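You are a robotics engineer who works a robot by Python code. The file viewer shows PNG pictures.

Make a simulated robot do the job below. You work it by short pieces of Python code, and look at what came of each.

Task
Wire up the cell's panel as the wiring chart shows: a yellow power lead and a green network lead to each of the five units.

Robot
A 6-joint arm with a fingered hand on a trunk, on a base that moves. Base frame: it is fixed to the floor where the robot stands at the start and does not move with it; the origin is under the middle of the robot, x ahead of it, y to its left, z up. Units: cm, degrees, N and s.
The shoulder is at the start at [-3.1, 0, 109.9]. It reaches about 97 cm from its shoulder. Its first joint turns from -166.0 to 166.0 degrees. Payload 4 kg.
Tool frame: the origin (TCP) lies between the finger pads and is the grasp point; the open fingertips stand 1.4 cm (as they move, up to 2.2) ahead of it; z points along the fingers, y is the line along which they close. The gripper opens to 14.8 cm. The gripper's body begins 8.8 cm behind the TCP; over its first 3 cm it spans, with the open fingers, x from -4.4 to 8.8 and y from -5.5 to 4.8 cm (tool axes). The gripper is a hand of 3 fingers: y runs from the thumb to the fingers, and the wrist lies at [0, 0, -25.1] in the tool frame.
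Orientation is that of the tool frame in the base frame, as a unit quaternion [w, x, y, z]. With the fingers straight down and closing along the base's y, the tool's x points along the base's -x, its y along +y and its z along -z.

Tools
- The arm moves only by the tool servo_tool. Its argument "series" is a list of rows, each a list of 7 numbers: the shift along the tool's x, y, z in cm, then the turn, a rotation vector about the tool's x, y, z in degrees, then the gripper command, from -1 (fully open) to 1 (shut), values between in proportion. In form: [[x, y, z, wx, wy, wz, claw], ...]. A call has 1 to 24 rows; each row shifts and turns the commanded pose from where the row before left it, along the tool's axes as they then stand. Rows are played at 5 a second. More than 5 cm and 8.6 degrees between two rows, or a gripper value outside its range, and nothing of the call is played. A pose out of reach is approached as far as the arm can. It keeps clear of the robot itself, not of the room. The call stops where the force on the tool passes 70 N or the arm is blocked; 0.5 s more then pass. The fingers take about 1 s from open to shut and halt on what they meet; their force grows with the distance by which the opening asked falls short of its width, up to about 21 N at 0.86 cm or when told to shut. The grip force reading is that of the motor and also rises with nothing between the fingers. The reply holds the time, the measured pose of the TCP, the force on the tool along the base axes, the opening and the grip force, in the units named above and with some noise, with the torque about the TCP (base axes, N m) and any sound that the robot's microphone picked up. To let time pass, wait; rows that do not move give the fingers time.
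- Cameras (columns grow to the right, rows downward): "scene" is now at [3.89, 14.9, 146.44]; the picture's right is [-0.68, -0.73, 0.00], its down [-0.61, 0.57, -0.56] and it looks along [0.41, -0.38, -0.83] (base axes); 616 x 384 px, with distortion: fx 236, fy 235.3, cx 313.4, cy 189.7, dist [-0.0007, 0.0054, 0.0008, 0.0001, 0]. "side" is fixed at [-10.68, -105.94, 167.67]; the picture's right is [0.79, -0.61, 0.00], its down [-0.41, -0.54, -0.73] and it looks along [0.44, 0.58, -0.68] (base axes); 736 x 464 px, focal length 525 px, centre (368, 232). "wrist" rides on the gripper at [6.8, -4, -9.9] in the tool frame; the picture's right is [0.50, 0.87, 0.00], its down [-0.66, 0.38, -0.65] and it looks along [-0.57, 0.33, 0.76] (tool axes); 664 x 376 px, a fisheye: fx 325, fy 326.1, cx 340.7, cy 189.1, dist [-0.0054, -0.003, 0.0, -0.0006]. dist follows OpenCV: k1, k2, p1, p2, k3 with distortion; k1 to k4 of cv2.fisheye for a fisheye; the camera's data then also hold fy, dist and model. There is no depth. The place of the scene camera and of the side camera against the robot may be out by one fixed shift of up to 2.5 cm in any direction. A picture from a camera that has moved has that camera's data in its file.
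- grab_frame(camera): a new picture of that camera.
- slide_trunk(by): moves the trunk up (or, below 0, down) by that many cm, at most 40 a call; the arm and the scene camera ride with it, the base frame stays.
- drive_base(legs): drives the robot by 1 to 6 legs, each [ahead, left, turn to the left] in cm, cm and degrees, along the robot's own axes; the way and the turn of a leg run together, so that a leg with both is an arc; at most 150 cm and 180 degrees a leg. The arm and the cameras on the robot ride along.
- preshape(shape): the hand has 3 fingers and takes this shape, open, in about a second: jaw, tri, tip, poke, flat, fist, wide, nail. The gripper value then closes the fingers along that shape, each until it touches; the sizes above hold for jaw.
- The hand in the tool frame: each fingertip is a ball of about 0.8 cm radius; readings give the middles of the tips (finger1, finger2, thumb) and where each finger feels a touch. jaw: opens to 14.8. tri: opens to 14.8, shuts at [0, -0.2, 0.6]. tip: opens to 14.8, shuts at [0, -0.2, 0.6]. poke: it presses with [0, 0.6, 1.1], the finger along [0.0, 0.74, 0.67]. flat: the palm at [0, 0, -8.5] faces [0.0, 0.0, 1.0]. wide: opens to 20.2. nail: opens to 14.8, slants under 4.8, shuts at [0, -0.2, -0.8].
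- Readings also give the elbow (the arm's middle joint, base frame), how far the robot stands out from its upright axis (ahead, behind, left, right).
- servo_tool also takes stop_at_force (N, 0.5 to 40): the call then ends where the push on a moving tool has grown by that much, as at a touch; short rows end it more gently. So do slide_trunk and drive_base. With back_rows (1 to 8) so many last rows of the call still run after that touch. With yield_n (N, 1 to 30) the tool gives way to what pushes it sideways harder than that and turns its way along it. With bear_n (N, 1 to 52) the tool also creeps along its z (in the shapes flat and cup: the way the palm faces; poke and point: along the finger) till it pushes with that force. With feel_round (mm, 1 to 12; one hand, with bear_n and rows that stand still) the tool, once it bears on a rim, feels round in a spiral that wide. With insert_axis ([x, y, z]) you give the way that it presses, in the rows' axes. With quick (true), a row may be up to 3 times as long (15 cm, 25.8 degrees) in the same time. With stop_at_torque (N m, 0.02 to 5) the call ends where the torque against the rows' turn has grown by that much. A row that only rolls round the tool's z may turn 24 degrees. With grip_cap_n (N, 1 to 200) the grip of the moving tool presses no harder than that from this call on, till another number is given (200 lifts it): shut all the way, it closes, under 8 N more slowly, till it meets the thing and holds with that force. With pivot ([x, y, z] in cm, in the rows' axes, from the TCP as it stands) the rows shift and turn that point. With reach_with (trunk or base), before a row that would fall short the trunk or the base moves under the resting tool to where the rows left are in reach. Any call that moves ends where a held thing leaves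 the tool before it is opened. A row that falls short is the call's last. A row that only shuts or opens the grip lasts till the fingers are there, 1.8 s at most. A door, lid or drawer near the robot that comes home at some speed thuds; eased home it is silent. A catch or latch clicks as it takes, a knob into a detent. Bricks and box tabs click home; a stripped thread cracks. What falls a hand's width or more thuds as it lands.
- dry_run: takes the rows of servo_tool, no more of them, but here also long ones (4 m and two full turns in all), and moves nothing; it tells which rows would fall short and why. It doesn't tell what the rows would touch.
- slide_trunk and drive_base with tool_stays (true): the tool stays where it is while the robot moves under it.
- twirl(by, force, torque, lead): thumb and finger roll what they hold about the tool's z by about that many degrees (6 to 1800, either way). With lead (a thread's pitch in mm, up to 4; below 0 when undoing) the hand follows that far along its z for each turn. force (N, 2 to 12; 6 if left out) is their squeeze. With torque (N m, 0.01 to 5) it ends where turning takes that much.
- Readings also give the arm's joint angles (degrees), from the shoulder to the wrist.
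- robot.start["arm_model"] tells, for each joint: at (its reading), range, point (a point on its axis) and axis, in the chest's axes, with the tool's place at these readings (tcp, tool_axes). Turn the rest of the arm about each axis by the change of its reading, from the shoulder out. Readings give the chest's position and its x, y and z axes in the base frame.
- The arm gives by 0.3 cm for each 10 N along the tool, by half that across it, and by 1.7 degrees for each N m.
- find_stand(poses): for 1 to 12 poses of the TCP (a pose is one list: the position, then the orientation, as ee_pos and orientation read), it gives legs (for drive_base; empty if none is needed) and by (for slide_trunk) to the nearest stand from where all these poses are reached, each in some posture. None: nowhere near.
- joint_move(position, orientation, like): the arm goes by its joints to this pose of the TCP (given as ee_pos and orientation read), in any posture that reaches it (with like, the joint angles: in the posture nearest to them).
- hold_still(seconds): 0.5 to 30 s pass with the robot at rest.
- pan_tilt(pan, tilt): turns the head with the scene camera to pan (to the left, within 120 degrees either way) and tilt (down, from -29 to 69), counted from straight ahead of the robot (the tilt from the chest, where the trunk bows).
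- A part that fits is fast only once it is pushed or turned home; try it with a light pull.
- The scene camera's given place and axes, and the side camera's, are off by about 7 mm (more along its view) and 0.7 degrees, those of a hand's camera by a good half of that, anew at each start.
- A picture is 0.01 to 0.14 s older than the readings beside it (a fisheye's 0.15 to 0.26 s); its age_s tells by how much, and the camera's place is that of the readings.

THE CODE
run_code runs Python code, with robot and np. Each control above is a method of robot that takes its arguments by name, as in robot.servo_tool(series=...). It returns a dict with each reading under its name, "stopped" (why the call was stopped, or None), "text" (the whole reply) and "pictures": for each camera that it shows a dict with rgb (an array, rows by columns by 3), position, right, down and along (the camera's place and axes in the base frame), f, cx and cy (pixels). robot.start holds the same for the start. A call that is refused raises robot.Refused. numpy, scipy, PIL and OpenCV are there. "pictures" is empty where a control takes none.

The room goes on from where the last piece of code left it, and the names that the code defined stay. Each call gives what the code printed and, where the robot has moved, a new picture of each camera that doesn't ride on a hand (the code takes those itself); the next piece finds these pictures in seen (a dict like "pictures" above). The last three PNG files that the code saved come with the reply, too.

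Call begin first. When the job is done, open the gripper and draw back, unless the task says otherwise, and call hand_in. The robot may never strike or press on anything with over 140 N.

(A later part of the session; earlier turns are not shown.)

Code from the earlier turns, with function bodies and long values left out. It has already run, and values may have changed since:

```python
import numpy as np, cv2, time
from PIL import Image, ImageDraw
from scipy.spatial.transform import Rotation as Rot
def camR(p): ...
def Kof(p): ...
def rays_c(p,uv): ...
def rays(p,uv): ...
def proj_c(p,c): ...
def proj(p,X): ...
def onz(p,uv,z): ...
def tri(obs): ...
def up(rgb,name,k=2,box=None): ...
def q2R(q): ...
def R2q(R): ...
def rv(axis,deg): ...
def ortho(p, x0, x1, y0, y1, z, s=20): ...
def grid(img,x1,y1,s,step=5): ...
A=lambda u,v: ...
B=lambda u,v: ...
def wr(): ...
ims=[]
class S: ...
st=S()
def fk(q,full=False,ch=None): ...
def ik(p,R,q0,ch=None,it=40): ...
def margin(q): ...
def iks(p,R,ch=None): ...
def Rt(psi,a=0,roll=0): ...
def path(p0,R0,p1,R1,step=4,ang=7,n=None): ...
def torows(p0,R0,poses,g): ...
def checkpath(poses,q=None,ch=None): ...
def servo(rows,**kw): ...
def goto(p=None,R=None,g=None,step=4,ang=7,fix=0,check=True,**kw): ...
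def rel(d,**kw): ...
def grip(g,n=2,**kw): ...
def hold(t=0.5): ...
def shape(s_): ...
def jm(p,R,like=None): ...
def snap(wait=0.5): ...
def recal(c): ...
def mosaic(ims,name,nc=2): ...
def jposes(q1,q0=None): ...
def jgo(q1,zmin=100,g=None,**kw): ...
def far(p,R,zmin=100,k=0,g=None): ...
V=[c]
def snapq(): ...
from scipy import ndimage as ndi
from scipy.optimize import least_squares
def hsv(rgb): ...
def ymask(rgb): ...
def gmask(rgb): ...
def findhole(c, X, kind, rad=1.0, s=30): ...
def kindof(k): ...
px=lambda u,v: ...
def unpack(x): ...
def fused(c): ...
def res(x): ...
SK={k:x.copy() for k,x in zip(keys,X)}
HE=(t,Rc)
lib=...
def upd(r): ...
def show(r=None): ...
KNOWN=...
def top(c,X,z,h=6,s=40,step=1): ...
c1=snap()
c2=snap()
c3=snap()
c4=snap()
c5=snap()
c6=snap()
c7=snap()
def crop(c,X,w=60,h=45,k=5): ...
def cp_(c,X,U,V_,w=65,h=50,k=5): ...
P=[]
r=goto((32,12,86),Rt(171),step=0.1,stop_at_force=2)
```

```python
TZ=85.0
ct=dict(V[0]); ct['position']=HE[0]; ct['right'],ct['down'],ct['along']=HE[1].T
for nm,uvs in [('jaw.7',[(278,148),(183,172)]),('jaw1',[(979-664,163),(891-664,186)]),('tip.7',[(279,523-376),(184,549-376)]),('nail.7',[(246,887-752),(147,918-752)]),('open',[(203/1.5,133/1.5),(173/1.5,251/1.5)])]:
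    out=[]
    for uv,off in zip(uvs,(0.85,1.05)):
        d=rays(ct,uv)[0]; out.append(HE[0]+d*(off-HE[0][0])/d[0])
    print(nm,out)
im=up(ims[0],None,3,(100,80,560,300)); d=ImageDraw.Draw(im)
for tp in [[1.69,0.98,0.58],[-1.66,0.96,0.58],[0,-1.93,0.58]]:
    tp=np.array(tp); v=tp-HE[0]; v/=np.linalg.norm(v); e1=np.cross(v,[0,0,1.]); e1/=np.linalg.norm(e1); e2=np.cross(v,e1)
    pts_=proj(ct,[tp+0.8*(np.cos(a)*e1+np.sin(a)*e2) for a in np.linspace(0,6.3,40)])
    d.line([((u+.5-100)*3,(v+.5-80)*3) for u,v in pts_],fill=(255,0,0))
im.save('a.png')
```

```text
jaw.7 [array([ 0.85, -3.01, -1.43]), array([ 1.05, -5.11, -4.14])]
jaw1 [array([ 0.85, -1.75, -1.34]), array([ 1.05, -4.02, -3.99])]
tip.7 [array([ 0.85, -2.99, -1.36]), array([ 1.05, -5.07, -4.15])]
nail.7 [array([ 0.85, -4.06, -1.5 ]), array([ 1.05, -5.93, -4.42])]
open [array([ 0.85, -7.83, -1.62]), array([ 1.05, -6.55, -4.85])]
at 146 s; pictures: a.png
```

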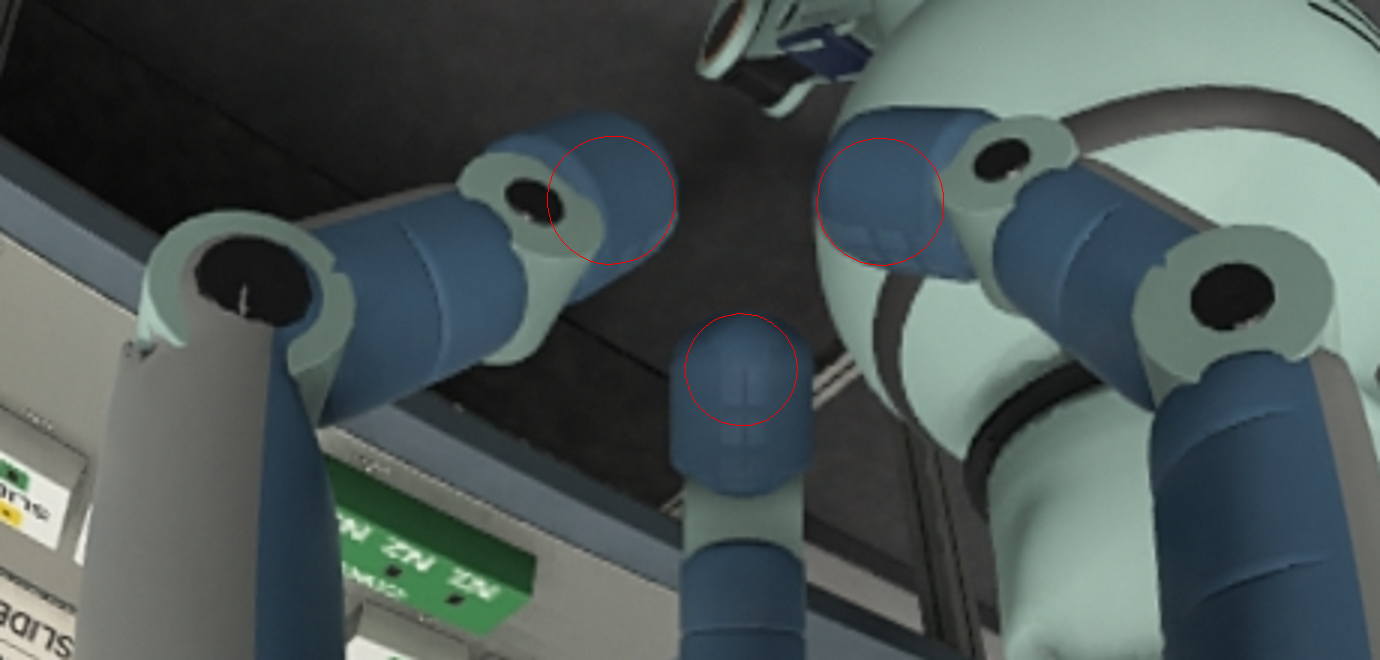

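```python
lib=r'''
TZ=84.95
DIM={'y':dict(w=1.3,h=1.3,L=2.4,pw=0.5,ph=0.5,pl=0.9),'g':dict(w=1.4,h=1.2,L=2.4,pw=1.15,ph=0.8,pl=1.2)}
# plug frame: origin at the middle of the body, z to the tip, x along the wide side
def verts(kind,part='body',D=None):
    D=D or DIM[kind]; L=D['L']
    w,h,z0,z1=(D['w'],D['h'],-L/2,L/2) if part=='body' else (D['pw'],D['ph'],L/2,L/2+D['pl'])
    if kind=='y':
        a=np.linspace(0,2*np.pi,24,endpoint=False); ring=np.c_[w/2*np.cos(a),w/2*np.sin(a)]
        return np.vstack([np.c_[ring*k,np.full(24,z)] for k,z in((.92,z0),(1,z0+.05),(1,z1-.05),(.92,z1))])
    b=0.07; out=[]
    for sx in(-1,1):
        for sy in(-1,1):
            for z,sz in((z0,1),(z1,-1)):
                out+=[[sx*w/2,sy*(h/2-b),z+sz*b],[sx*(w/2-b),sy*h/2,z+sz*b],[sx*(w/2-b),sy*(h/2-b),z]]
    return np.array(out)
def hull(c,P):
    uv=proj(c,P); idx=cv2.convexHull(uv.astype(np.float32),returnPoints=False).ravel(); return uv[idx]
def sdist(H,pts):
    a=H; b=np.roll(H,-1,0); e=b-a; n=np.c_[e[:,1],-e[:,0]]; n/=np.linalg.norm(n,axis=1)[:,None]+1e-9
    if ((H.mean(0)-a)*n).sum(1).mean()>0: n=-n
    return ((pts[:,None,:]-a[None])*n[None]).sum(2).max(1)
def cscore(rgb,kind):
    f=rgb.astype(np.float32); s_=f.sum(2)+25
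    return ((np.minimum(f[...,0],f[...,1])-f[...,2])/s_) if kind=='y' else ((f[...,1]-np.maximum(f[...,0],f[...,2]))/s_)
THR={'y':0.17,'g':0.085}
def bodyblob(c,X,kind,K=3,rad=3.2):
    dist=np.linalg.norm(X-c['position']); ppc=c['f']/dist; h=int(rad*ppc); u,v=np.round(proj(c,X)[0]).astype(int)
    im=np.asarray(up(c['rgb'],None,K,(u-h,v-h,u+h,v+h))); m=(cscore(im,kind)>THR[kind]).astype(np.uint8)
    k=int(0.68*ppc*K)|1; o=cv2.morphologyEx(m,cv2.MORPH_OPEN,cv2.getStructuringElement(cv2.MORPH_ELLIPSE,(k,k)))
    lab,n=ndi.label(o)
    if n==0: return None
    cs=np.array(ndi.center_of_mass(o,lab,range(1,n+1))); i=np.argmin(np.linalg.norm(cs-h*K,axis=1))
    k2=int(0.3*ppc*K)|1; b=cv2.dilate((lab==i+1).astype(np.uint8),cv2.getStructuringElement(cv2.MORPH_ELLIPSE,(k2,k2)))&m
    ct_=max(cv2.findContours(b,cv2.RETR_EXTERNAL,cv2.CHAIN_APPROX_NONE)[0],key=len)[::2,0,:].astype(float)
    tofull=lambda q:(q+.5)/K-.5+np.array([u-h,v-h])
    return tofull(ct_),tofull(cs[i][::-1])
def lieR(psi,pitch=0,roll=0): return Rt(psi,90-pitch,roll)
def fitlying(cs,X,psi,kind,z=None,freez=False,dims=False):
    if isinstance(cs,dict): cs=[cs]
    z=TZ+DIM[kind]['h']/2 if z is None else z; X=np.array([X[0],X[1],z],float)
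    B=[bodyblob(c,X,kind) for c in cs]; X=onz(cs[0],B[0][1],z)[0]; B=[bodyblob(c,X,kind) for c in cs]
    def un(x):
        D=dict(DIM[kind])
        if dims: D['w']=x[6];D['L']=x[7];D['h']=x[8] if kind=='g' else x[6]
        return np.array([x[0],x[1],x[3]]),lieR(x[2],x[4],x[5]),D
    def f(x):
        p,R,D=un(x); P=verts(kind,D=D)@R.T+p
        return np.concatenate([sdist(hull(c,P),b[0]) for c,b in zip(cs,B)]+[[(x[3]-z)*(1 if freez else 1e4),x[4]*(.1 if freez else 100),x[5]*(.1 if freez and kind=='g' else 100)]])
    best=None
    for dp in (0,-35,35):
        x0=[X[0],X[1],psi+dp,z,0,0]+([DIM[kind][k] for k in'wLh'] if dims else [])
        s_=least_squares(f,x0,loss='soft_l1',f_scale=0.7,x_scale=[.1,.1,3,.1,3,3]+([.1]*3 if dims else []),diff_step=1e-5)
        if best is None or s_.cost<best.cost: best=s_
    p,R,D=un(best.x); return dict(p=p,R=R,psi=best.x[2],x=best.x,err=float(np.median(np.abs(best.fun[:-3]))),e90=float(np.percentile(np.abs(best.fun[:-3]),90)),kind=kind)
def draw(c,p,R,kind,w=60,h=45,k=4,extra=(),ctr=None):
    u,v=np.round(proj(c,p if ctr is None else ctr)[0]).astype(int); im=up(c['rgb'],None,k,(u-w,v-h,u+w,v+h)); d=ImageDraw.Draw(im)
    T=lambda H:[((a+.5-u+w)*k,(b+.5-v+h)*k) for a,b in H]
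    for part in('body','pin'):
        H=T(hull(c,verts(kind,part)@R.T+p)); d.line(H+H[:1],fill=(255,0,0))
    for X in extra:
        (a,b),=T(proj(c,X)); d.line([(a-5,b),(a+5,b)],fill=(0,255,255)); d.line([(a,b-5),(a,b+5)],fill=(0,255,255))
    return im
'''
open('lib6.py','w').write(lib); exec(lib)
for cs,X,psi,k in [([c1,c2],(30.2,1.7),160,'y'),([c1,c2],(31.1,4.7),165,'y'),([c3,c4],(39.3,13.5),120,'g'),([c3,c4],(42,14.8),120,'g')]:
    f=fitlying(cs,X,psi,k,freez=True,dims=True); print(f['x'],f['err'],f['e90'])
f1=fitlying(c2,(30.2,1.7),160,'y'); f2=fitlying(c4,(39.3,13.5),120,'g'); print(f1['x'],f1['err'],f2['x'],f2['err'])
mosaic([draw(c2,f1['p'],f1['R'],'y'),draw(c4,f2['p'],f2['R'],'g')],'a.png')
```

```text
[ 30.31   1.61 160.3   85.76   4.36  -0.     1.29   2.57   1.3 ] 0.5126448191255999 0.8904157523429616
[ 31.14   4.64 163.7   85.77   2.07  -0.     1.29   2.57   1.3 ] 0.4451066263939234 0.7976900741886768
[ 39.38  13.52 121.23  85.93   1.22  -6.81   1.51   2.42   0.93] 0.287159314335673 1.2419528697553228
[ 42.05  14.84 118.62  85.93   1.99   3.68   1.53   2.5    0.82] 0.3327092023323437 1.4159891079199225
[ 30.33   1.54 157.88  85.6   -0.    -0.  ] 0.28411593373410593 [ 39.46  13.36 118.57  85.55  -0.     0.  ] 0.9598329299051964
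at 146 s; pictures: a.png
```

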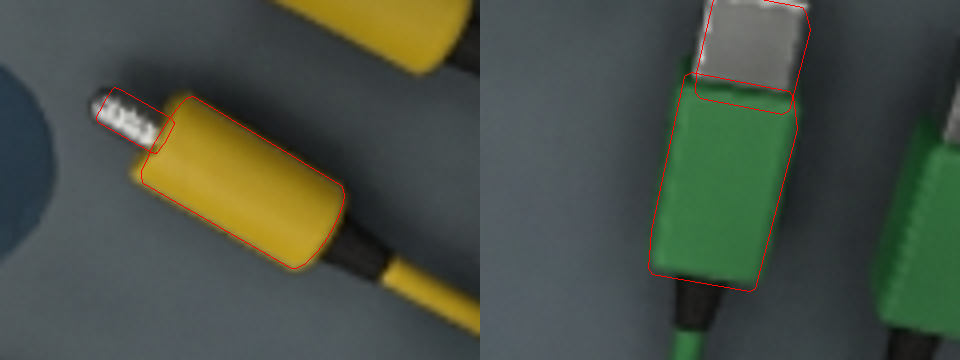

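```python
TZ=85.05; DIM['y']['L']=2.5; DIM['g']['L']=2.5
lib=r'''
def gofr(r): return 1-(r-0.78)/3.75   # grip command for a tip radius r
def pickpose(f,a,back=0.55,h=0.87,r=1.7,zs=None):
    psi=f['psi']; t=np.array([np.cos(np.radians(psi)),np.sin(np.radians(psi)),0]); R=Rt(psi,a)
    m=f['p']-back*t; m[2]=(TZ if zs is None else zs)+h
    return m-R@np.array([0,r/2,0.6]),R
def wv(c,k=2.2,box=(200,60,500,280)): return up(c['rgb'],None,k,box)
'''
open('lib7.py','w').write(lib); exec(lib)
goto((31,21,92),Rt(180,30),g=0.1); c=snap()
f=fitlying(c,(31,21),180,'y'); print(f['x'],f['err'])
p,R=pickpose(f,58,r=2.3)
goto(p+[0,0,3],R,g=0.3); c2=snap(); f2=fitlying([c,c2],f['p'],f['psi'],'y',freez=True); print(f2['x'],f2['err']); show()
mosaic([draw(c,f['p'],f['R'],'y',100,75,3),draw(c2,f['p'],f['R'],'y',100,75,3)],'a.png')
```

```text
[ 31.35  21.69 179.25  85.7   -0.    -0.  ] 0.3168899321669844
[ 31.34  21.7  172.44  85.66 -16.42  -0.  ] 0.4932533384480533
t 149.8 p [31.81 21.75 90.23] F [-0.05, 0.14, -0.06] T [0.03, 0.0, 0.01] w 5.14 gf 0.1 q [-21  50   0  79  16  98  16] tips [[2.92, 1.64, 0.56], [-2.96, 1.72, 0.56], [0.0, -3.24, 0.6]] {}
at 150 s; pictures: scene, side, a.png
```

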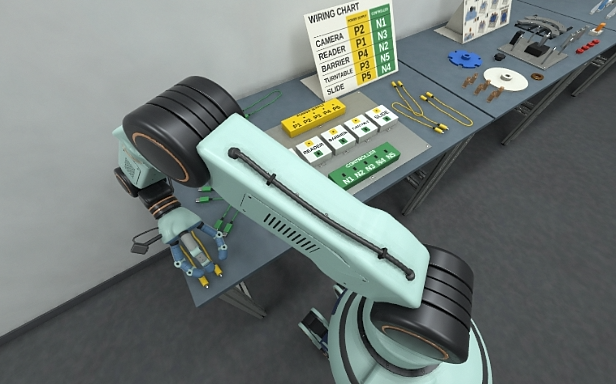

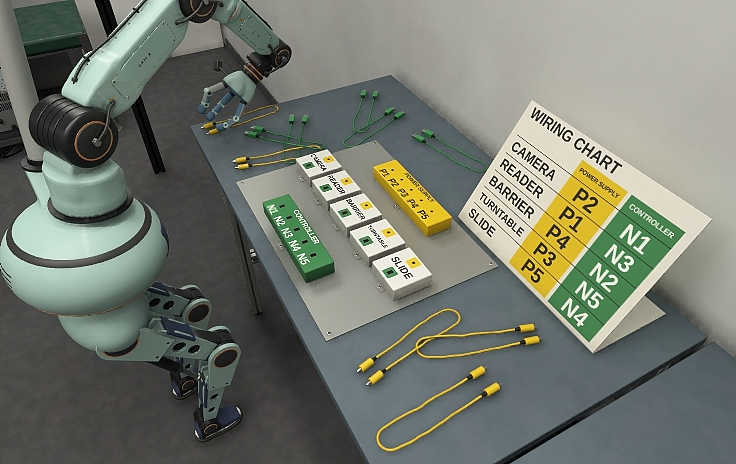

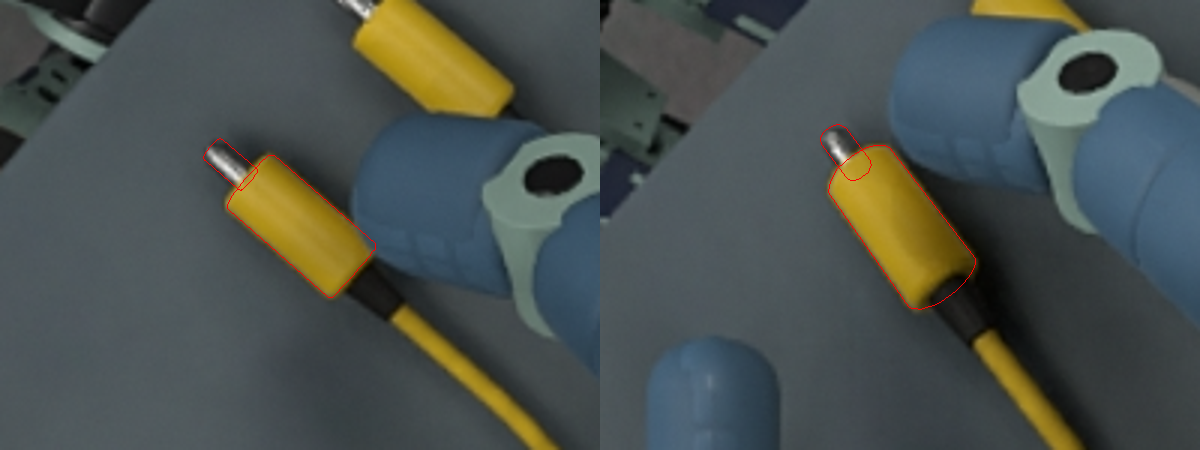

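```python
goto(p+[0,0,0.8],R,g=0.6)
goto(p+[0,0,-0.4],R,step=0.1,stop_at_force=2); show(); print('want',p)
ca=snap(); show()
zt=st.p[2]-p[2]
p2,_=pickpose(f,58,r=1.75); p2[2]+=zt
goto(p2,R,g=0.74,step=0.1); cb=snap(); show()
grip(0.9); cc=snap(); show()
grip(1.0); cd=snap(); show()
mosaic([wv(x) for x in(ca,cb,cc,cd)],'a.png')
```

```text
STOP: stopped in row 12: the force on the tool changed by as much as was asked; the commanded pose now lies on the row's line, as far along as the tool got
t 153.5 p [31.84 21.61 87.11] F [0.6, -0.5, 2.1] T [0.02, 0.0, 0.0] w 2.86 gf 0.1 q [-21  54   0  78  16  95  16] tips [[2.05, 1.14, 0.63], [-1.95, 1.03, 0.59], [0.05, -2.3, 0.59]] {'touch': [[2.25, 1.81, 1.14], None, None], 'stopped in row 12': "the force on the tool changed by as much as was asked; the commanded pose now lies on the row's line, as far along as the tool got"}
want [31.8  21.69 87.21]
t 154.0 p [31.78 21.59 87.1 ] F [0.06, 0.09, 1.85] T [0.02, 0.0, 0.0] w 2.92 gf 0.0 q [-21  54   0  78  16  95  16] tips [[2.05, 1.14, 0.63], [-1.95, 1.03, 0.59], [0.05, -2.3, 0.59]] {'touch': [[2.24, 1.76, 1.08], None, None]}
t 155.8 p [31.93 21.75 86.87] F [0.28, 0.25, 1.94] T [-0.01, 0.02, 0.05] w 1.95 gf 0.1 q [-21  54   0  77  16  96  16] tips [[1.46, 0.78, 0.52], [-1.54, 0.83, 0.57], [0.05, -1.89, 0.61]] {'touch': [[1.74, 1.54, 1.13], [-1.83, 1.43, 1.08], None]}
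t 157.7 p [31.94 21.75 86.86] F [0.09, -0.32, 0.18] T [-0.01, 0.0, -0.04] w 1.29 gf 14.4 q [-21  54   0  77  16  96  16] tips [[1.15, 0.22, 0.28], [-0.97, 0.18, 0.24], [0.01, -0.5, 0.12]] {'touch': [[0.64, 0.45, 0.88], [-0.7, 0.26, 0.83], None]}
t 158.8 p [31.95 21.76 86.83] F [0.25, -0.12, 0.01] T [0.0, -0.03, 0.04] w 1.25 gf 21.2 q [-21  54   0  77  16  96  16] tips [[1.19, 0.06, 0.47], [-1.08, 0.12, 0.33], [-0.03, -0.38, 0.09]] {'touch': [[0.52, 0.31, 0.88], [-0.64, 0.29, 0.87], None]}
at 159 s; pictures: scene, side, a.png
```

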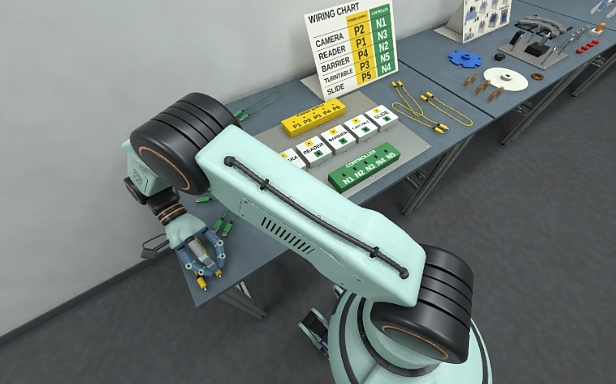

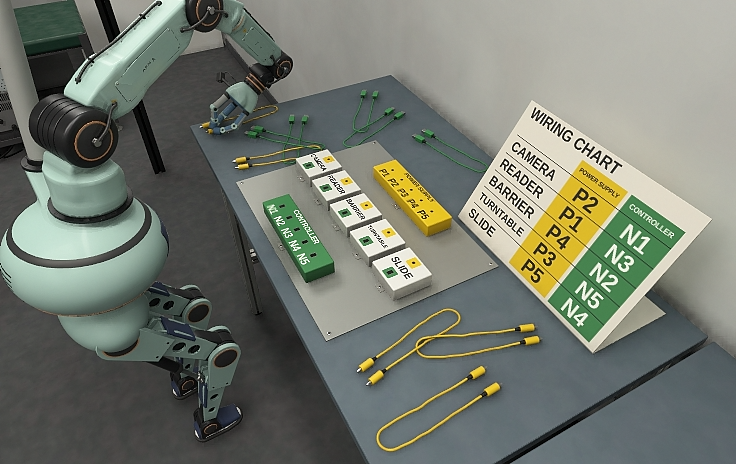

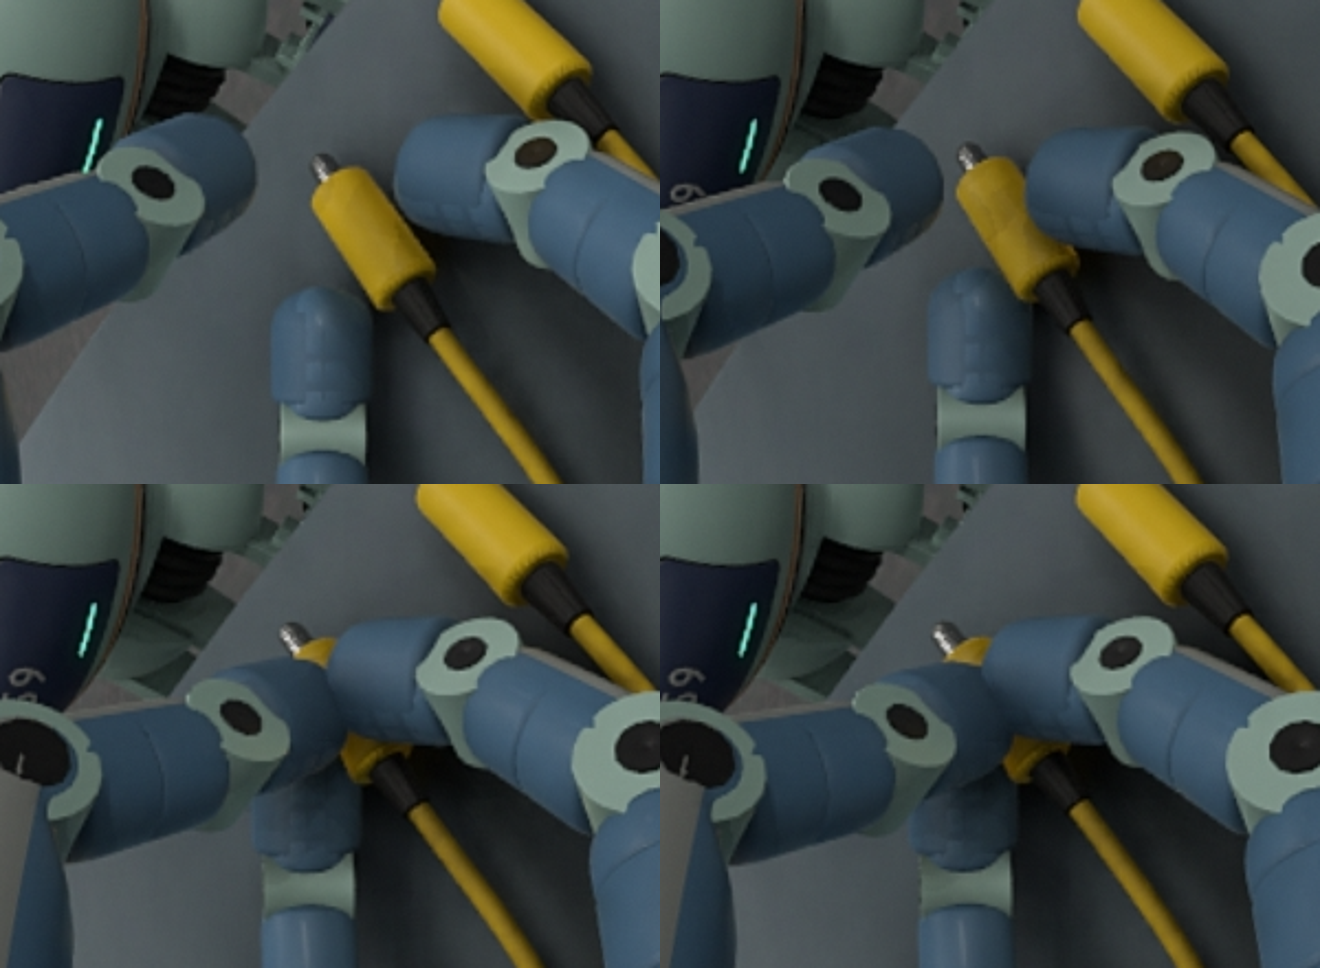

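```python
rel((0,0,1.0),step=0.3); ca=snap(); show()
rel((0,0,2),step=0.5); cb=snap(2); show()
mosaic([wv(x) for x in(ca,cb)],'a.png')
c=robot.grab_frame(camera='scene')['pictures']['scene']; crop(c,st.p,40,30,10).save('b.png')
```

```text
t 160.3 p [31.99 21.68 87.78] F [-0.1, -0.36, -0.13] T [0.0, 0.01, -0.05] w 1.25 gf 21.3 q [-21  53   0  78  16  96  16] tips [[1.19, 0.06, 0.47], [-1.08, 0.12, 0.33], [-0.03, -0.38, 0.09]] {'touch': [[0.58, 0.28, 0.87], [-0.56, 0.33, 0.98], None]}
t 163.5 p [31.95 21.66 89.8 ] F [-0.03, 0.05, -0.24] T [0.03, 0.0, 0.01] w 1.25 gf 21.1 q [-21  51   0  78  16  98  17] tips [[1.19, 0.06, 0.47], [-1.08, 0.12, 0.33], [-0.03, -0.38, 0.09]] {'touch': [[0.61, 0.3, 0.86], [-0.6, 0.3, 0.91], None]}
at 163 s; pictures: scene, side, a.png, b.png
```

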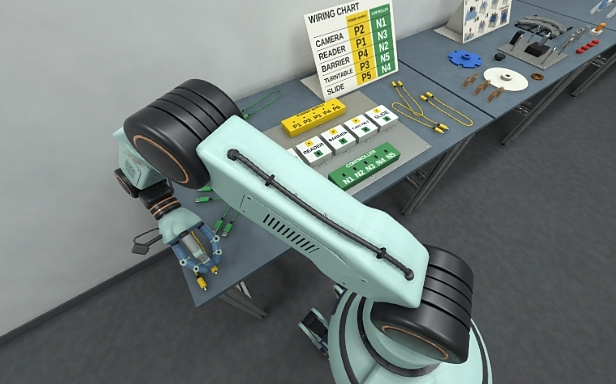

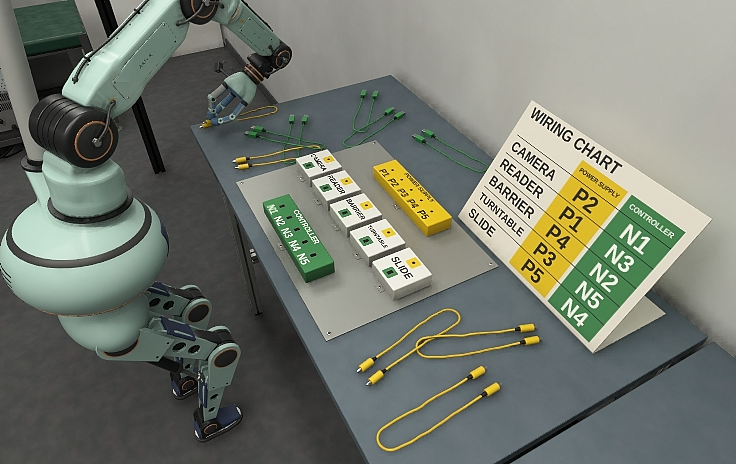

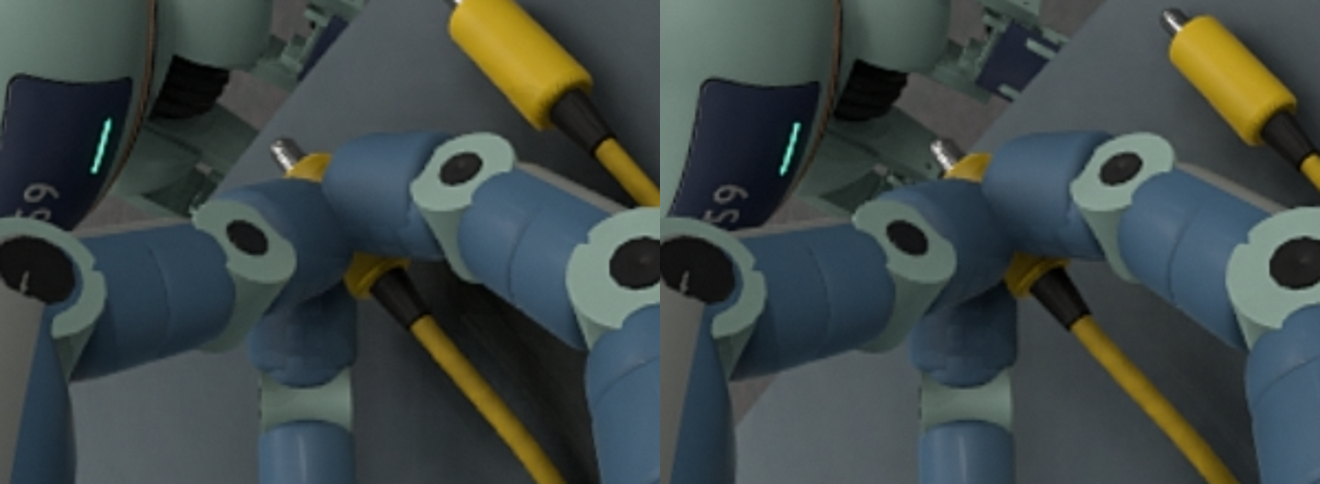

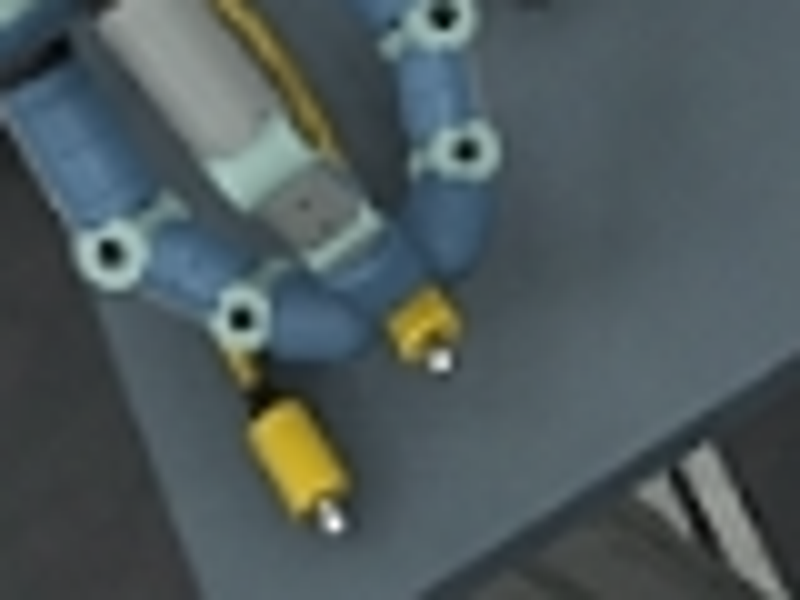

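```python
def tcam(c):
    d=dict(c); d['position']=HE[0]; d['right'],d['down'],d['along']=HE[1].T; return d
def onx(c,uv,x):
    d=rays(tcam(c),uv)[0]; return HE[0]+d*(x-HE[0][0])/d[0]
a_=onx(cb,(200+(937-660)/2.2-.5,60+143/2.2-.5),0.03); b_=onx(cb,(200+(1080-660)/2.2-.5,60+321/2.2-.5),0.03); print(a_,b_,np.linalg.norm(a_-b_),np.degrees(np.arctan2(b_[1]-a_[1],a_[2]-b_[2])))
goto((33,19,95),Rt(180,30),step=1,ang=3)
goto((33,17,93),Rt(180,-32),step=1,ang=3)
ca=snap(); show()
goto((33,17,89),step=1)
goto((33,17,86.5),step=0.1,stop_at_force=3); cb=snap(); show()
rel((0,0,-0.4),step=0.05,stop_at_force=4); cc=snap(); show()
rel((0,0,-0.4),step=0.05,stop_at_force=4); cd=snap(); show()
rel((0,0,1))
mosaic([wv(x) for x in(ca,cb,cc,cd)],'a.png')
```

```text
[ 0.03 -1.1   2.89] [ 0.03  1.89 -0.61] 4.603090591884536 40.43342774381278
t 171.1 p [32.96 16.94 93.01] F [0.06, -0.41, -0.59] T [-0.02, 0.01, -0.02] w 1.23 gf 21.0 q [ -38    7    0  146 -106   25  138] tips [[1.19, 0.06, 0.47], [-1.08, 0.12, 0.33], [-0.02, -0.35, 0.01]] {'touch': [[0.65, 0.31, 1.01], [-0.55, 0.31, 0.93], None]}
STOP: stopped in row 12: the force on the tool changed by as much as was asked; the commanded pose now lies on the row's line, as far along as the tool got
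t 176.1 p [32.95 17.05 87.92] F [0.49, 0.43, 0.26] T [0.0, 0.01, -0.03] w 1.24 gf 20.8 q [ -37   17    0  146 -125   29  159] tips [[1.19, 0.06, 0.47], [-1.08, 0.12, 0.33], [-0.02, -0.35, 0.01]] {'touch': [[0.64, 0.27, 0.98], [-0.65, 0.36, 1.01], None]}
STOP: stopped in row 6: the force on the tool changed by as much as was asked; the commanded pose now lies on the row's line, as far along as the tool got
t 178.3 p [33.06 17.03 87.91] F [-0.13, 0.68, 1.07] T [-0.02, 0.0, 0.0] w 1.26 gf 20.8 q [ -37   17    0  146 -125   29  159] tips [[1.0, 0.23, 0.41], [-1.11, 0.08, 0.39], [-0.02, -0.35, 0.01]] {'touch': [[0.65, 0.29, 0.95], [-0.56, 0.29, 1.01], [0.0, -0.1, 0.53]]}
STOP: stopped in row 5: the force on the tool changed by as much as was asked; the commanded pose now lies on the row's line, as far along as the tool got
t 180.4 p [33.06 17.03 87.9 ] F [-0.2, 0.29, 0.9] T [0.02, 0.01, 0.0] w 1.26 gf 20.9 q [ -37   17    0  146 -125   29  159] tips [[1.0, 0.23, 0.41], [-1.11, 0.08, 0.39], [-0.02, -0.35, 0.01]] {'touch': [[0.6, 0.43, 0.93], [-0.57, 0.32, 0.99], [-0.07, -0.06, 0.54]]}
at 181 s; pictures: scene, side, a.png
```

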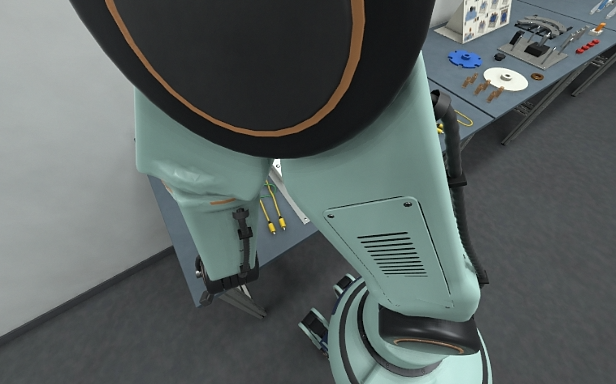

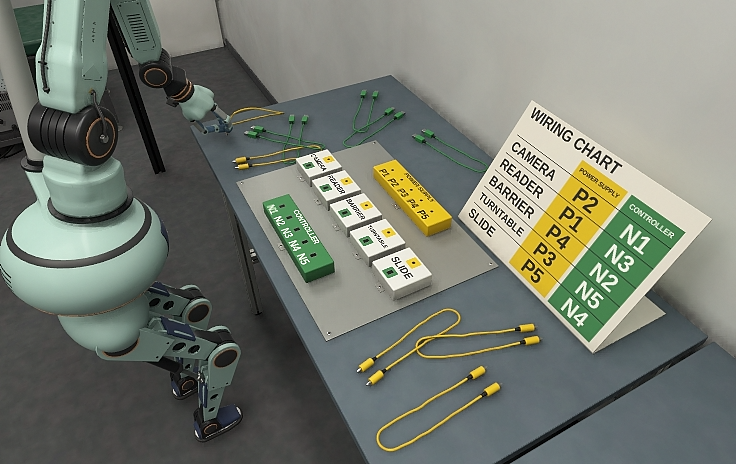

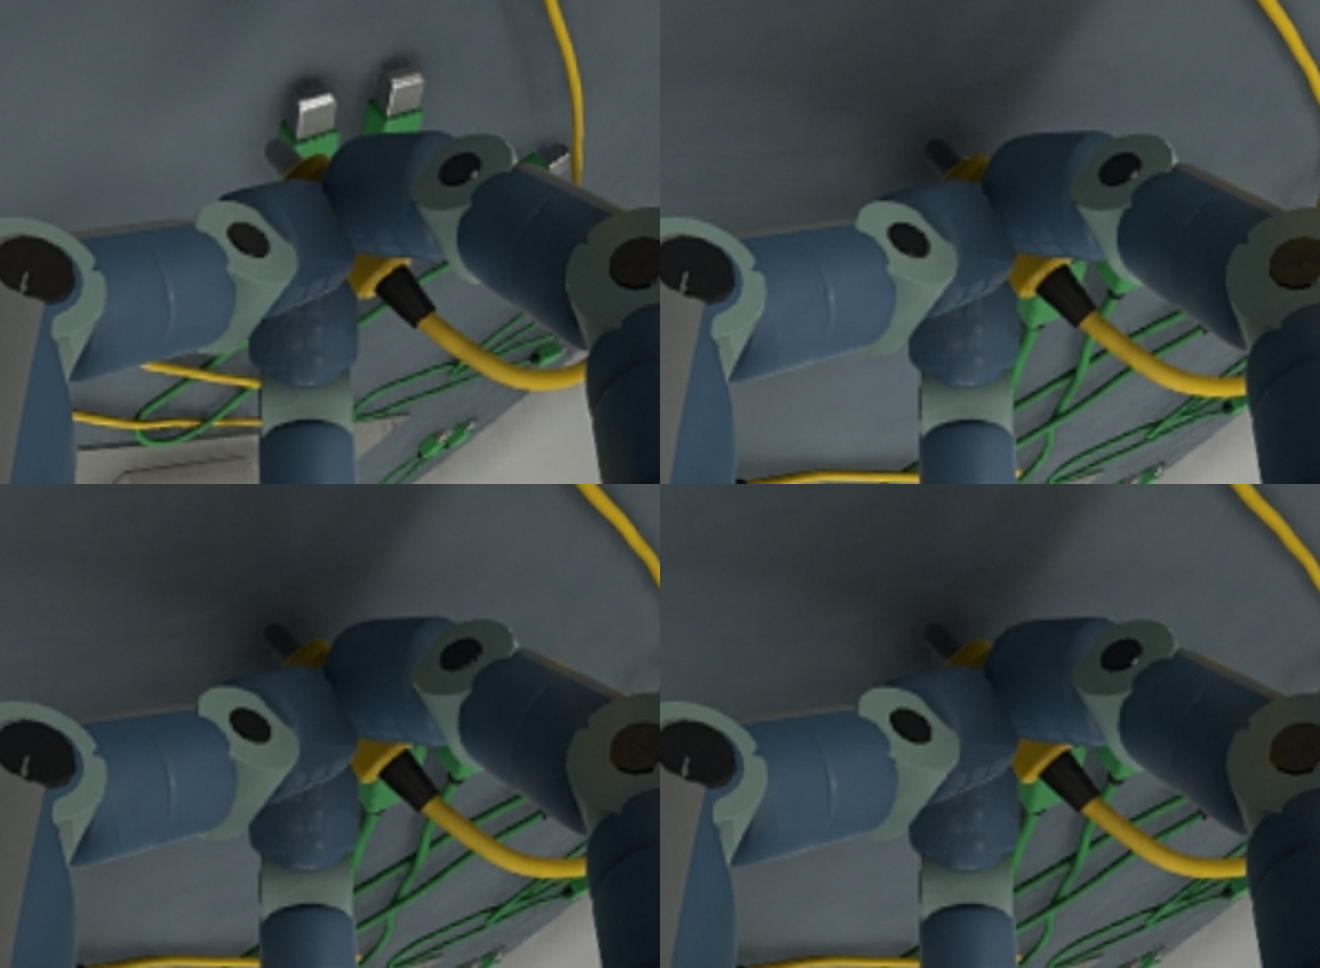

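```python
goto((33.05,17.03,87.95),step=0.3); L=[snap()]; show()
dn=st.R.T@np.array([0,0,-1.])
for k in range(5):
    servo([list(dn*0.1)+[0,0,0,1]]); L.append(snap()); show()
    if st.r['mean force'][2]>10: break
rel((0,0,1)); L.append(snap()); show()
mosaic([wv(x,2.5,(280,100,440,240)) for x in L],'a.png',4)
```

```text
t 182.7 p [33.03 17.01 87.95] F [-0.01, -0.08, -0.08] T [0.01, 0.03, 0.03] w 1.25 gf 21.2 q [ -37   17    0  146 -125   29  159] tips [[1.0, 0.23, 0.41], [-0.98, 0.1, 0.31], [-0.02, -0.35, 0.01]] {'touch': [[0.66, 0.26, 1.05], [-0.61, 0.17, 0.89], None]}
t 183.7 p [33.04 16.97 87.88] F [0.22, 0.16, 0.93] T [0.01, 0.01, 0.05] w 1.25 gf 21.2 q [ -37   17    0  146 -125   29  159] tips [[1.0, 0.23, 0.41], [-0.98, 0.1, 0.31], [-0.02, -0.35, 0.01]] {'touch': [[0.59, 0.38, 1.02], [-0.62, 0.14, 0.9], None]}
t 184.7 p [33.05 17.01 87.87] F [0.24, 0.19, 2.17] T [0.0, -0.02, 0.02] w 1.25 gf 21.0 q [ -37   17    0  146 -126   29  159] tips [[1.0, 0.23, 0.41], [-0.98, 0.1, 0.31], [-0.02, -0.35, 0.01]] {'touch': [[0.59, 0.39, 0.99], [-0.63, 0.15, 0.85], [-0.08, -0.06, 0.41]]}
t 185.8 p [33.14 17.03 87.8 ] F [0.55, -0.51, 3.06] T [-0.01, -0.04, -0.01] w 1.23 gf 20.7 q [ -37   17    0  146 -126   29  160] tips [[0.98, 0.23, 0.42], [-0.98, 0.1, 0.31], [0.0, -0.22, -0.01]] {'touch': [[0.61, 0.38, 0.98], [-0.63, 0.16, 0.92], None]}
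t 187.0 p [33.18 16.95 87.7 ] F [1.32, -0.71, 3.59] T [-0.02, -0.02, -0.01] w 1.23 gf 21.1 q [ -37   18    0  146 -126   29  160] tips [[0.98, 0.23, 0.42], [-0.93, -0.06, 0.33], [0.02, -0.23, -0.1]] {'touch': [[0.49, 0.43, 1.03], [-0.61, 0.26, 0.94], None]}
t 188.3 p [33.1  16.97 87.51] F [0.47, -0.74, 2.78] T [-0.01, -0.01, 0.02] w 1.22 gf 21.2 q [ -37   18    0  146 -127   29  160] tips [[0.92, 0.26, 0.38], [-0.93, -0.06, 0.33], [0.02, -0.23, -0.1]] {'touch': [[0.51, 0.52, 0.94], [-0.61, 0.04, 0.89], None]}
t 189.5 p [33.11 17.04 88.5 ] F [-0.19, -0.34, 0.29] T [0.04, 0.0, -0.02] w 1.21 gf 20.9 q [ -37   16    0  146 -123   28  157] tips [[0.93, 0.44, 0.37], [-1.03, -0.08, 0.31], [0.02, -0.23, -0.1]] {'touch': [[0.44, 0.61, 0.89], [-0.64, 0.07, 0.81], None]}
at 190 s; pictures: scene, side, a.png
```

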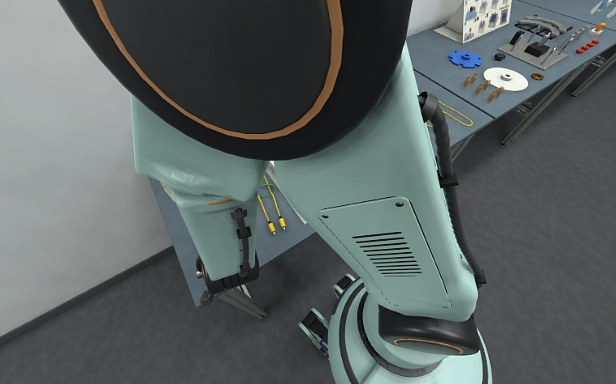

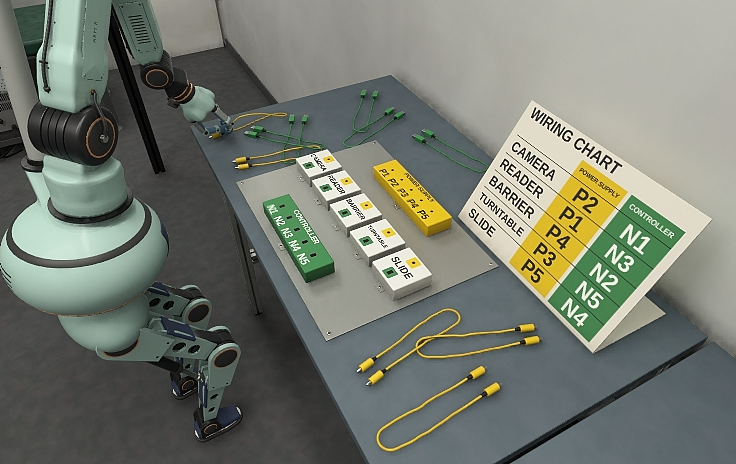

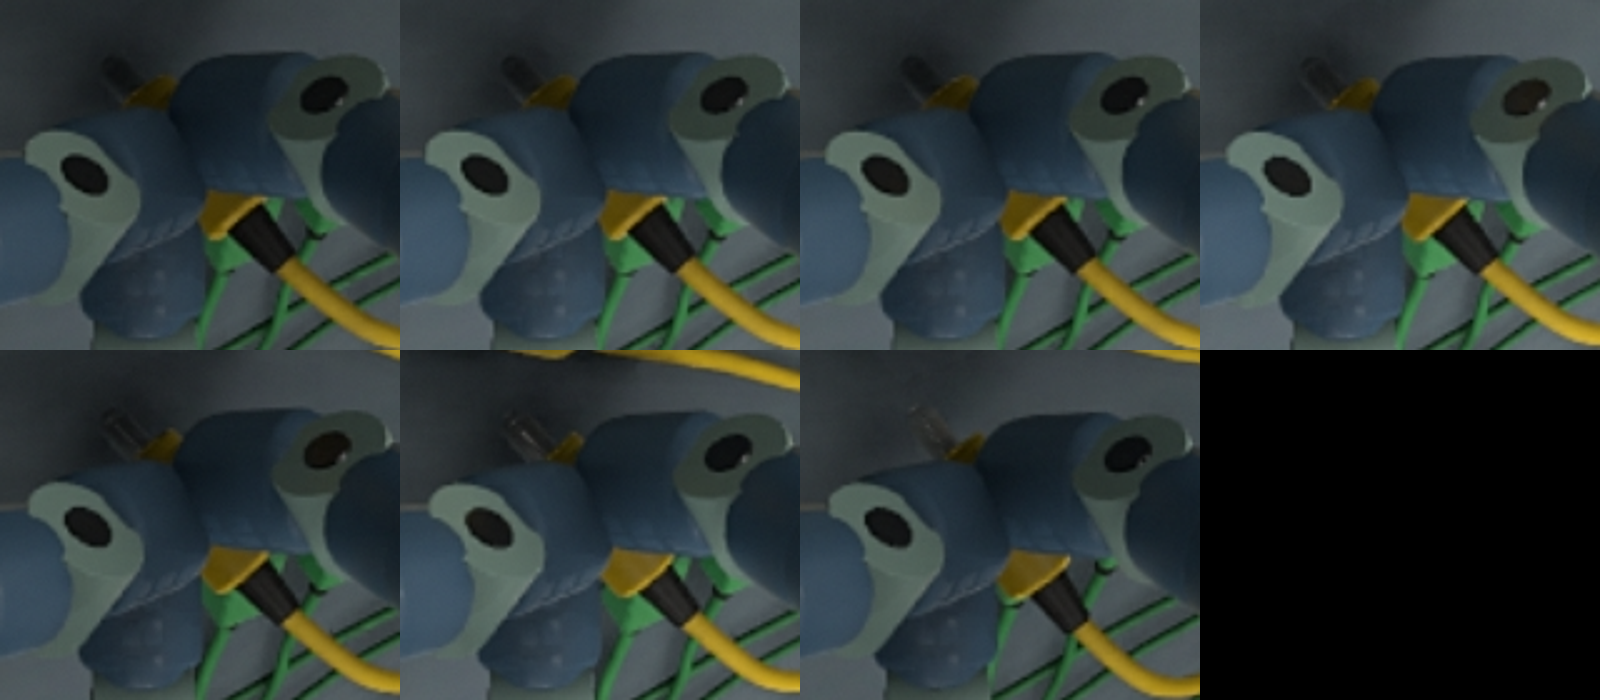

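```python
goto((33,17,93),Rt(180,-32),step=1,ang=3)
goto((33,19,94),Rt(180,30),step=1,ang=3)
goto((33,19.5,89),Rt(180,58),step=1,ang=3)
goto((33,19.5,86.6),step=0.2,stop_at_force=2); show()
grip(0.55,3); rel((0,0,3)); 
goto((33,19.5,92),Rt(180,30),g=0.1); shape('tri'); grip(0.1); c=snap()
f=fitlying(c,(32.5,19.5),180,'y'); print(f['x'],f['err'])
mosaic([c['rgb'],np.asarray(draw(c,f['p'],f['R'],'y',83,47,4))],'a.png')
```

```text
STOP: stopped in row 21: the held thing left the tool; the commanded pose is now the measured one
STOP: stopped in row 13: the force on the tool changed by as much as was asked; the commanded pose now lies on the row's line, as far along as the tool got
t 201.8 p [33.   19.43 86.71] F [-0.7, -0.4, 1.2] T [0.04, 0.0, -0.01] w 0.0 gf 20.7 q [-18  54   0  77  14  96  14] tips [[0.48, 0.32, 0.64], [-0.49, 0.33, 0.63], [-0.08, -0.47, 0.66]] {'stopped in row 13': "the force on the tool changed by as much as was asked; the commanded pose now lies on the row's line, as far along as the tool got"}
Traceback (most recent call last):
  File "code20", line 8, in <module>
    f=fitlying(c,(32.5,19.5),180,'y'); print(f['x'],f['err'])
TypeError: 'NoneType' object is not subscriptable
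at 209 s; pictures: scene, side
```

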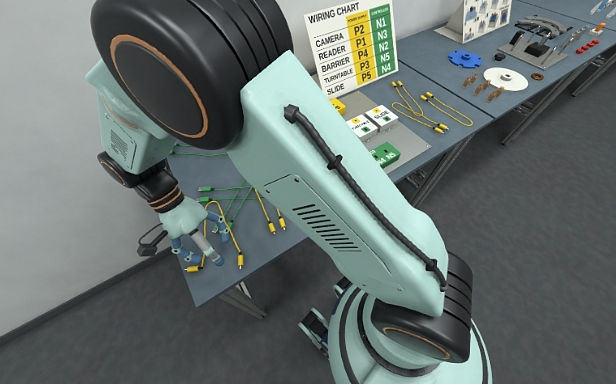

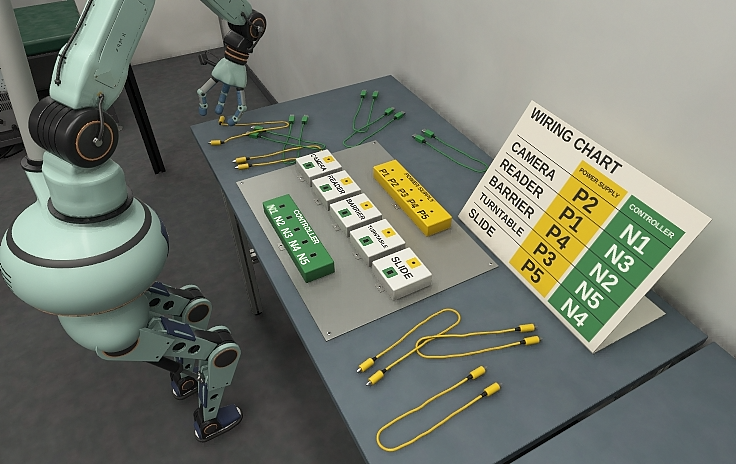

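```python
lib=r'''
class Lost(Exception): pass
def servo(rows,**kw):
    for i in range(0,len(rows),24):
        r=upd(robot.servo_tool(series=rows[i:i+24],**kw)); st.g=rows[min(i+23,len(rows)-1)][6]
        if r['stopped']:
            if 'as much as was asked' not in r['stopped']:
                print('STOP:',r['stopped']); show(); raise Lost(r['stopped'])
            break
    return r
def show(r=None):
    r=r or st.r
    rr=lambda L:[None if x is None else [round(y,2) for y in x] for x in L]
    print('p',st.p,'F',r.get('mean force',r['contact_force']),'w',r['grip_width'],'gf',r['gripper_force'],'tips',r['fingertips'],{k:v for k,v in r.items() if k not in KNOWN and not k.startswith('stopped')},'[stop]' if r['stopped'] else '')
def occl(c,p,R,kind):
    a=np.linspace(0,2*np.pi,12,endpoint=False); L=DIM[kind]['L']/2
    boot=np.vstack([np.c_[r_*np.cos(a),r_*np.sin(a),np.full(12,z)] for r_,z in((.45,-L),(.33,-L-.85))])
    return [hull(c,boot@R.T+p),hull(c,verts(kind,'pin')@R.T+p)]
def fitlying(cs,X,psi,kind,z=None,freez=False,tries=(0,-35,35)):
    if isinstance(cs,dict): cs=[cs]
    z=TZ+DIM[kind]['h']/2 if z is None else z; X=np.array([X[0],X[1],z],float)
    B=[bodyblob(c,X,kind) for c in cs]; X=onz(cs[0],B[0][1],z)[0]; B=[bodyblob(c,X,kind)[0] for c in cs]
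    un=lambda x:(np.array([x[0],x[1],x[3]]),lieR(x[2],x[4],x[5]))
    def f(x,B):
        p,R=un(x); P=verts(kind)@R.T+p
        return np.concatenate([sdist(hull(c,P),b) for c,b in zip(cs,B)]+[[(x[3]-z)*(1 if freez else 1e4),x[4]*(.1 if freez else 100),x[5]*(.1 if freez and kind=='g' else 100)]])
    run=lambda x0,B:least_squares(f,x0,loss='soft_l1',f_scale=0.7,x_scale=[.1,.1,3,.1,3,3],diff_step=1e-5,args=(B,))
    best=min([run([X[0],X[1],psi+dp,z,0,0],B) for dp in tries],key=lambda s_:s_.cost)
    for _ in range(2):
        p,R=un(best.x); B2=[b[np.min([sdist(H,b) for H in occl(c,p,R,kind)],0)>1.0] for c,b in zip(cs,B)]; best=run(best.x,B2)
    p,R=un(best.x); return dict(p=p,R=R,psi=best.x[2],x=best.x,err=float(np.median(np.abs(best.fun[:-3]))),e90=float(np.percentile(np.abs(best.fun[:-3]),90)),kind=kind)
'''
open('lib8.py','w').write(lib); exec(lib)
goto((30,14,92),Rt(180,30),g=0.1); c=snap()
f=fitlying(c,(28.5,14),180,'y'); print(f['x'],f['err'])
mosaic([c['rgb'],np.asarray(draw(c,f['p'],f['R'],'y',83,47,4))],'a.png')
```

```text
[ 29.33  16.16 146.52  85.7    0.    -0.  ] 0.28123177974531544
at 211 s; pictures: scene, side, a.png
```

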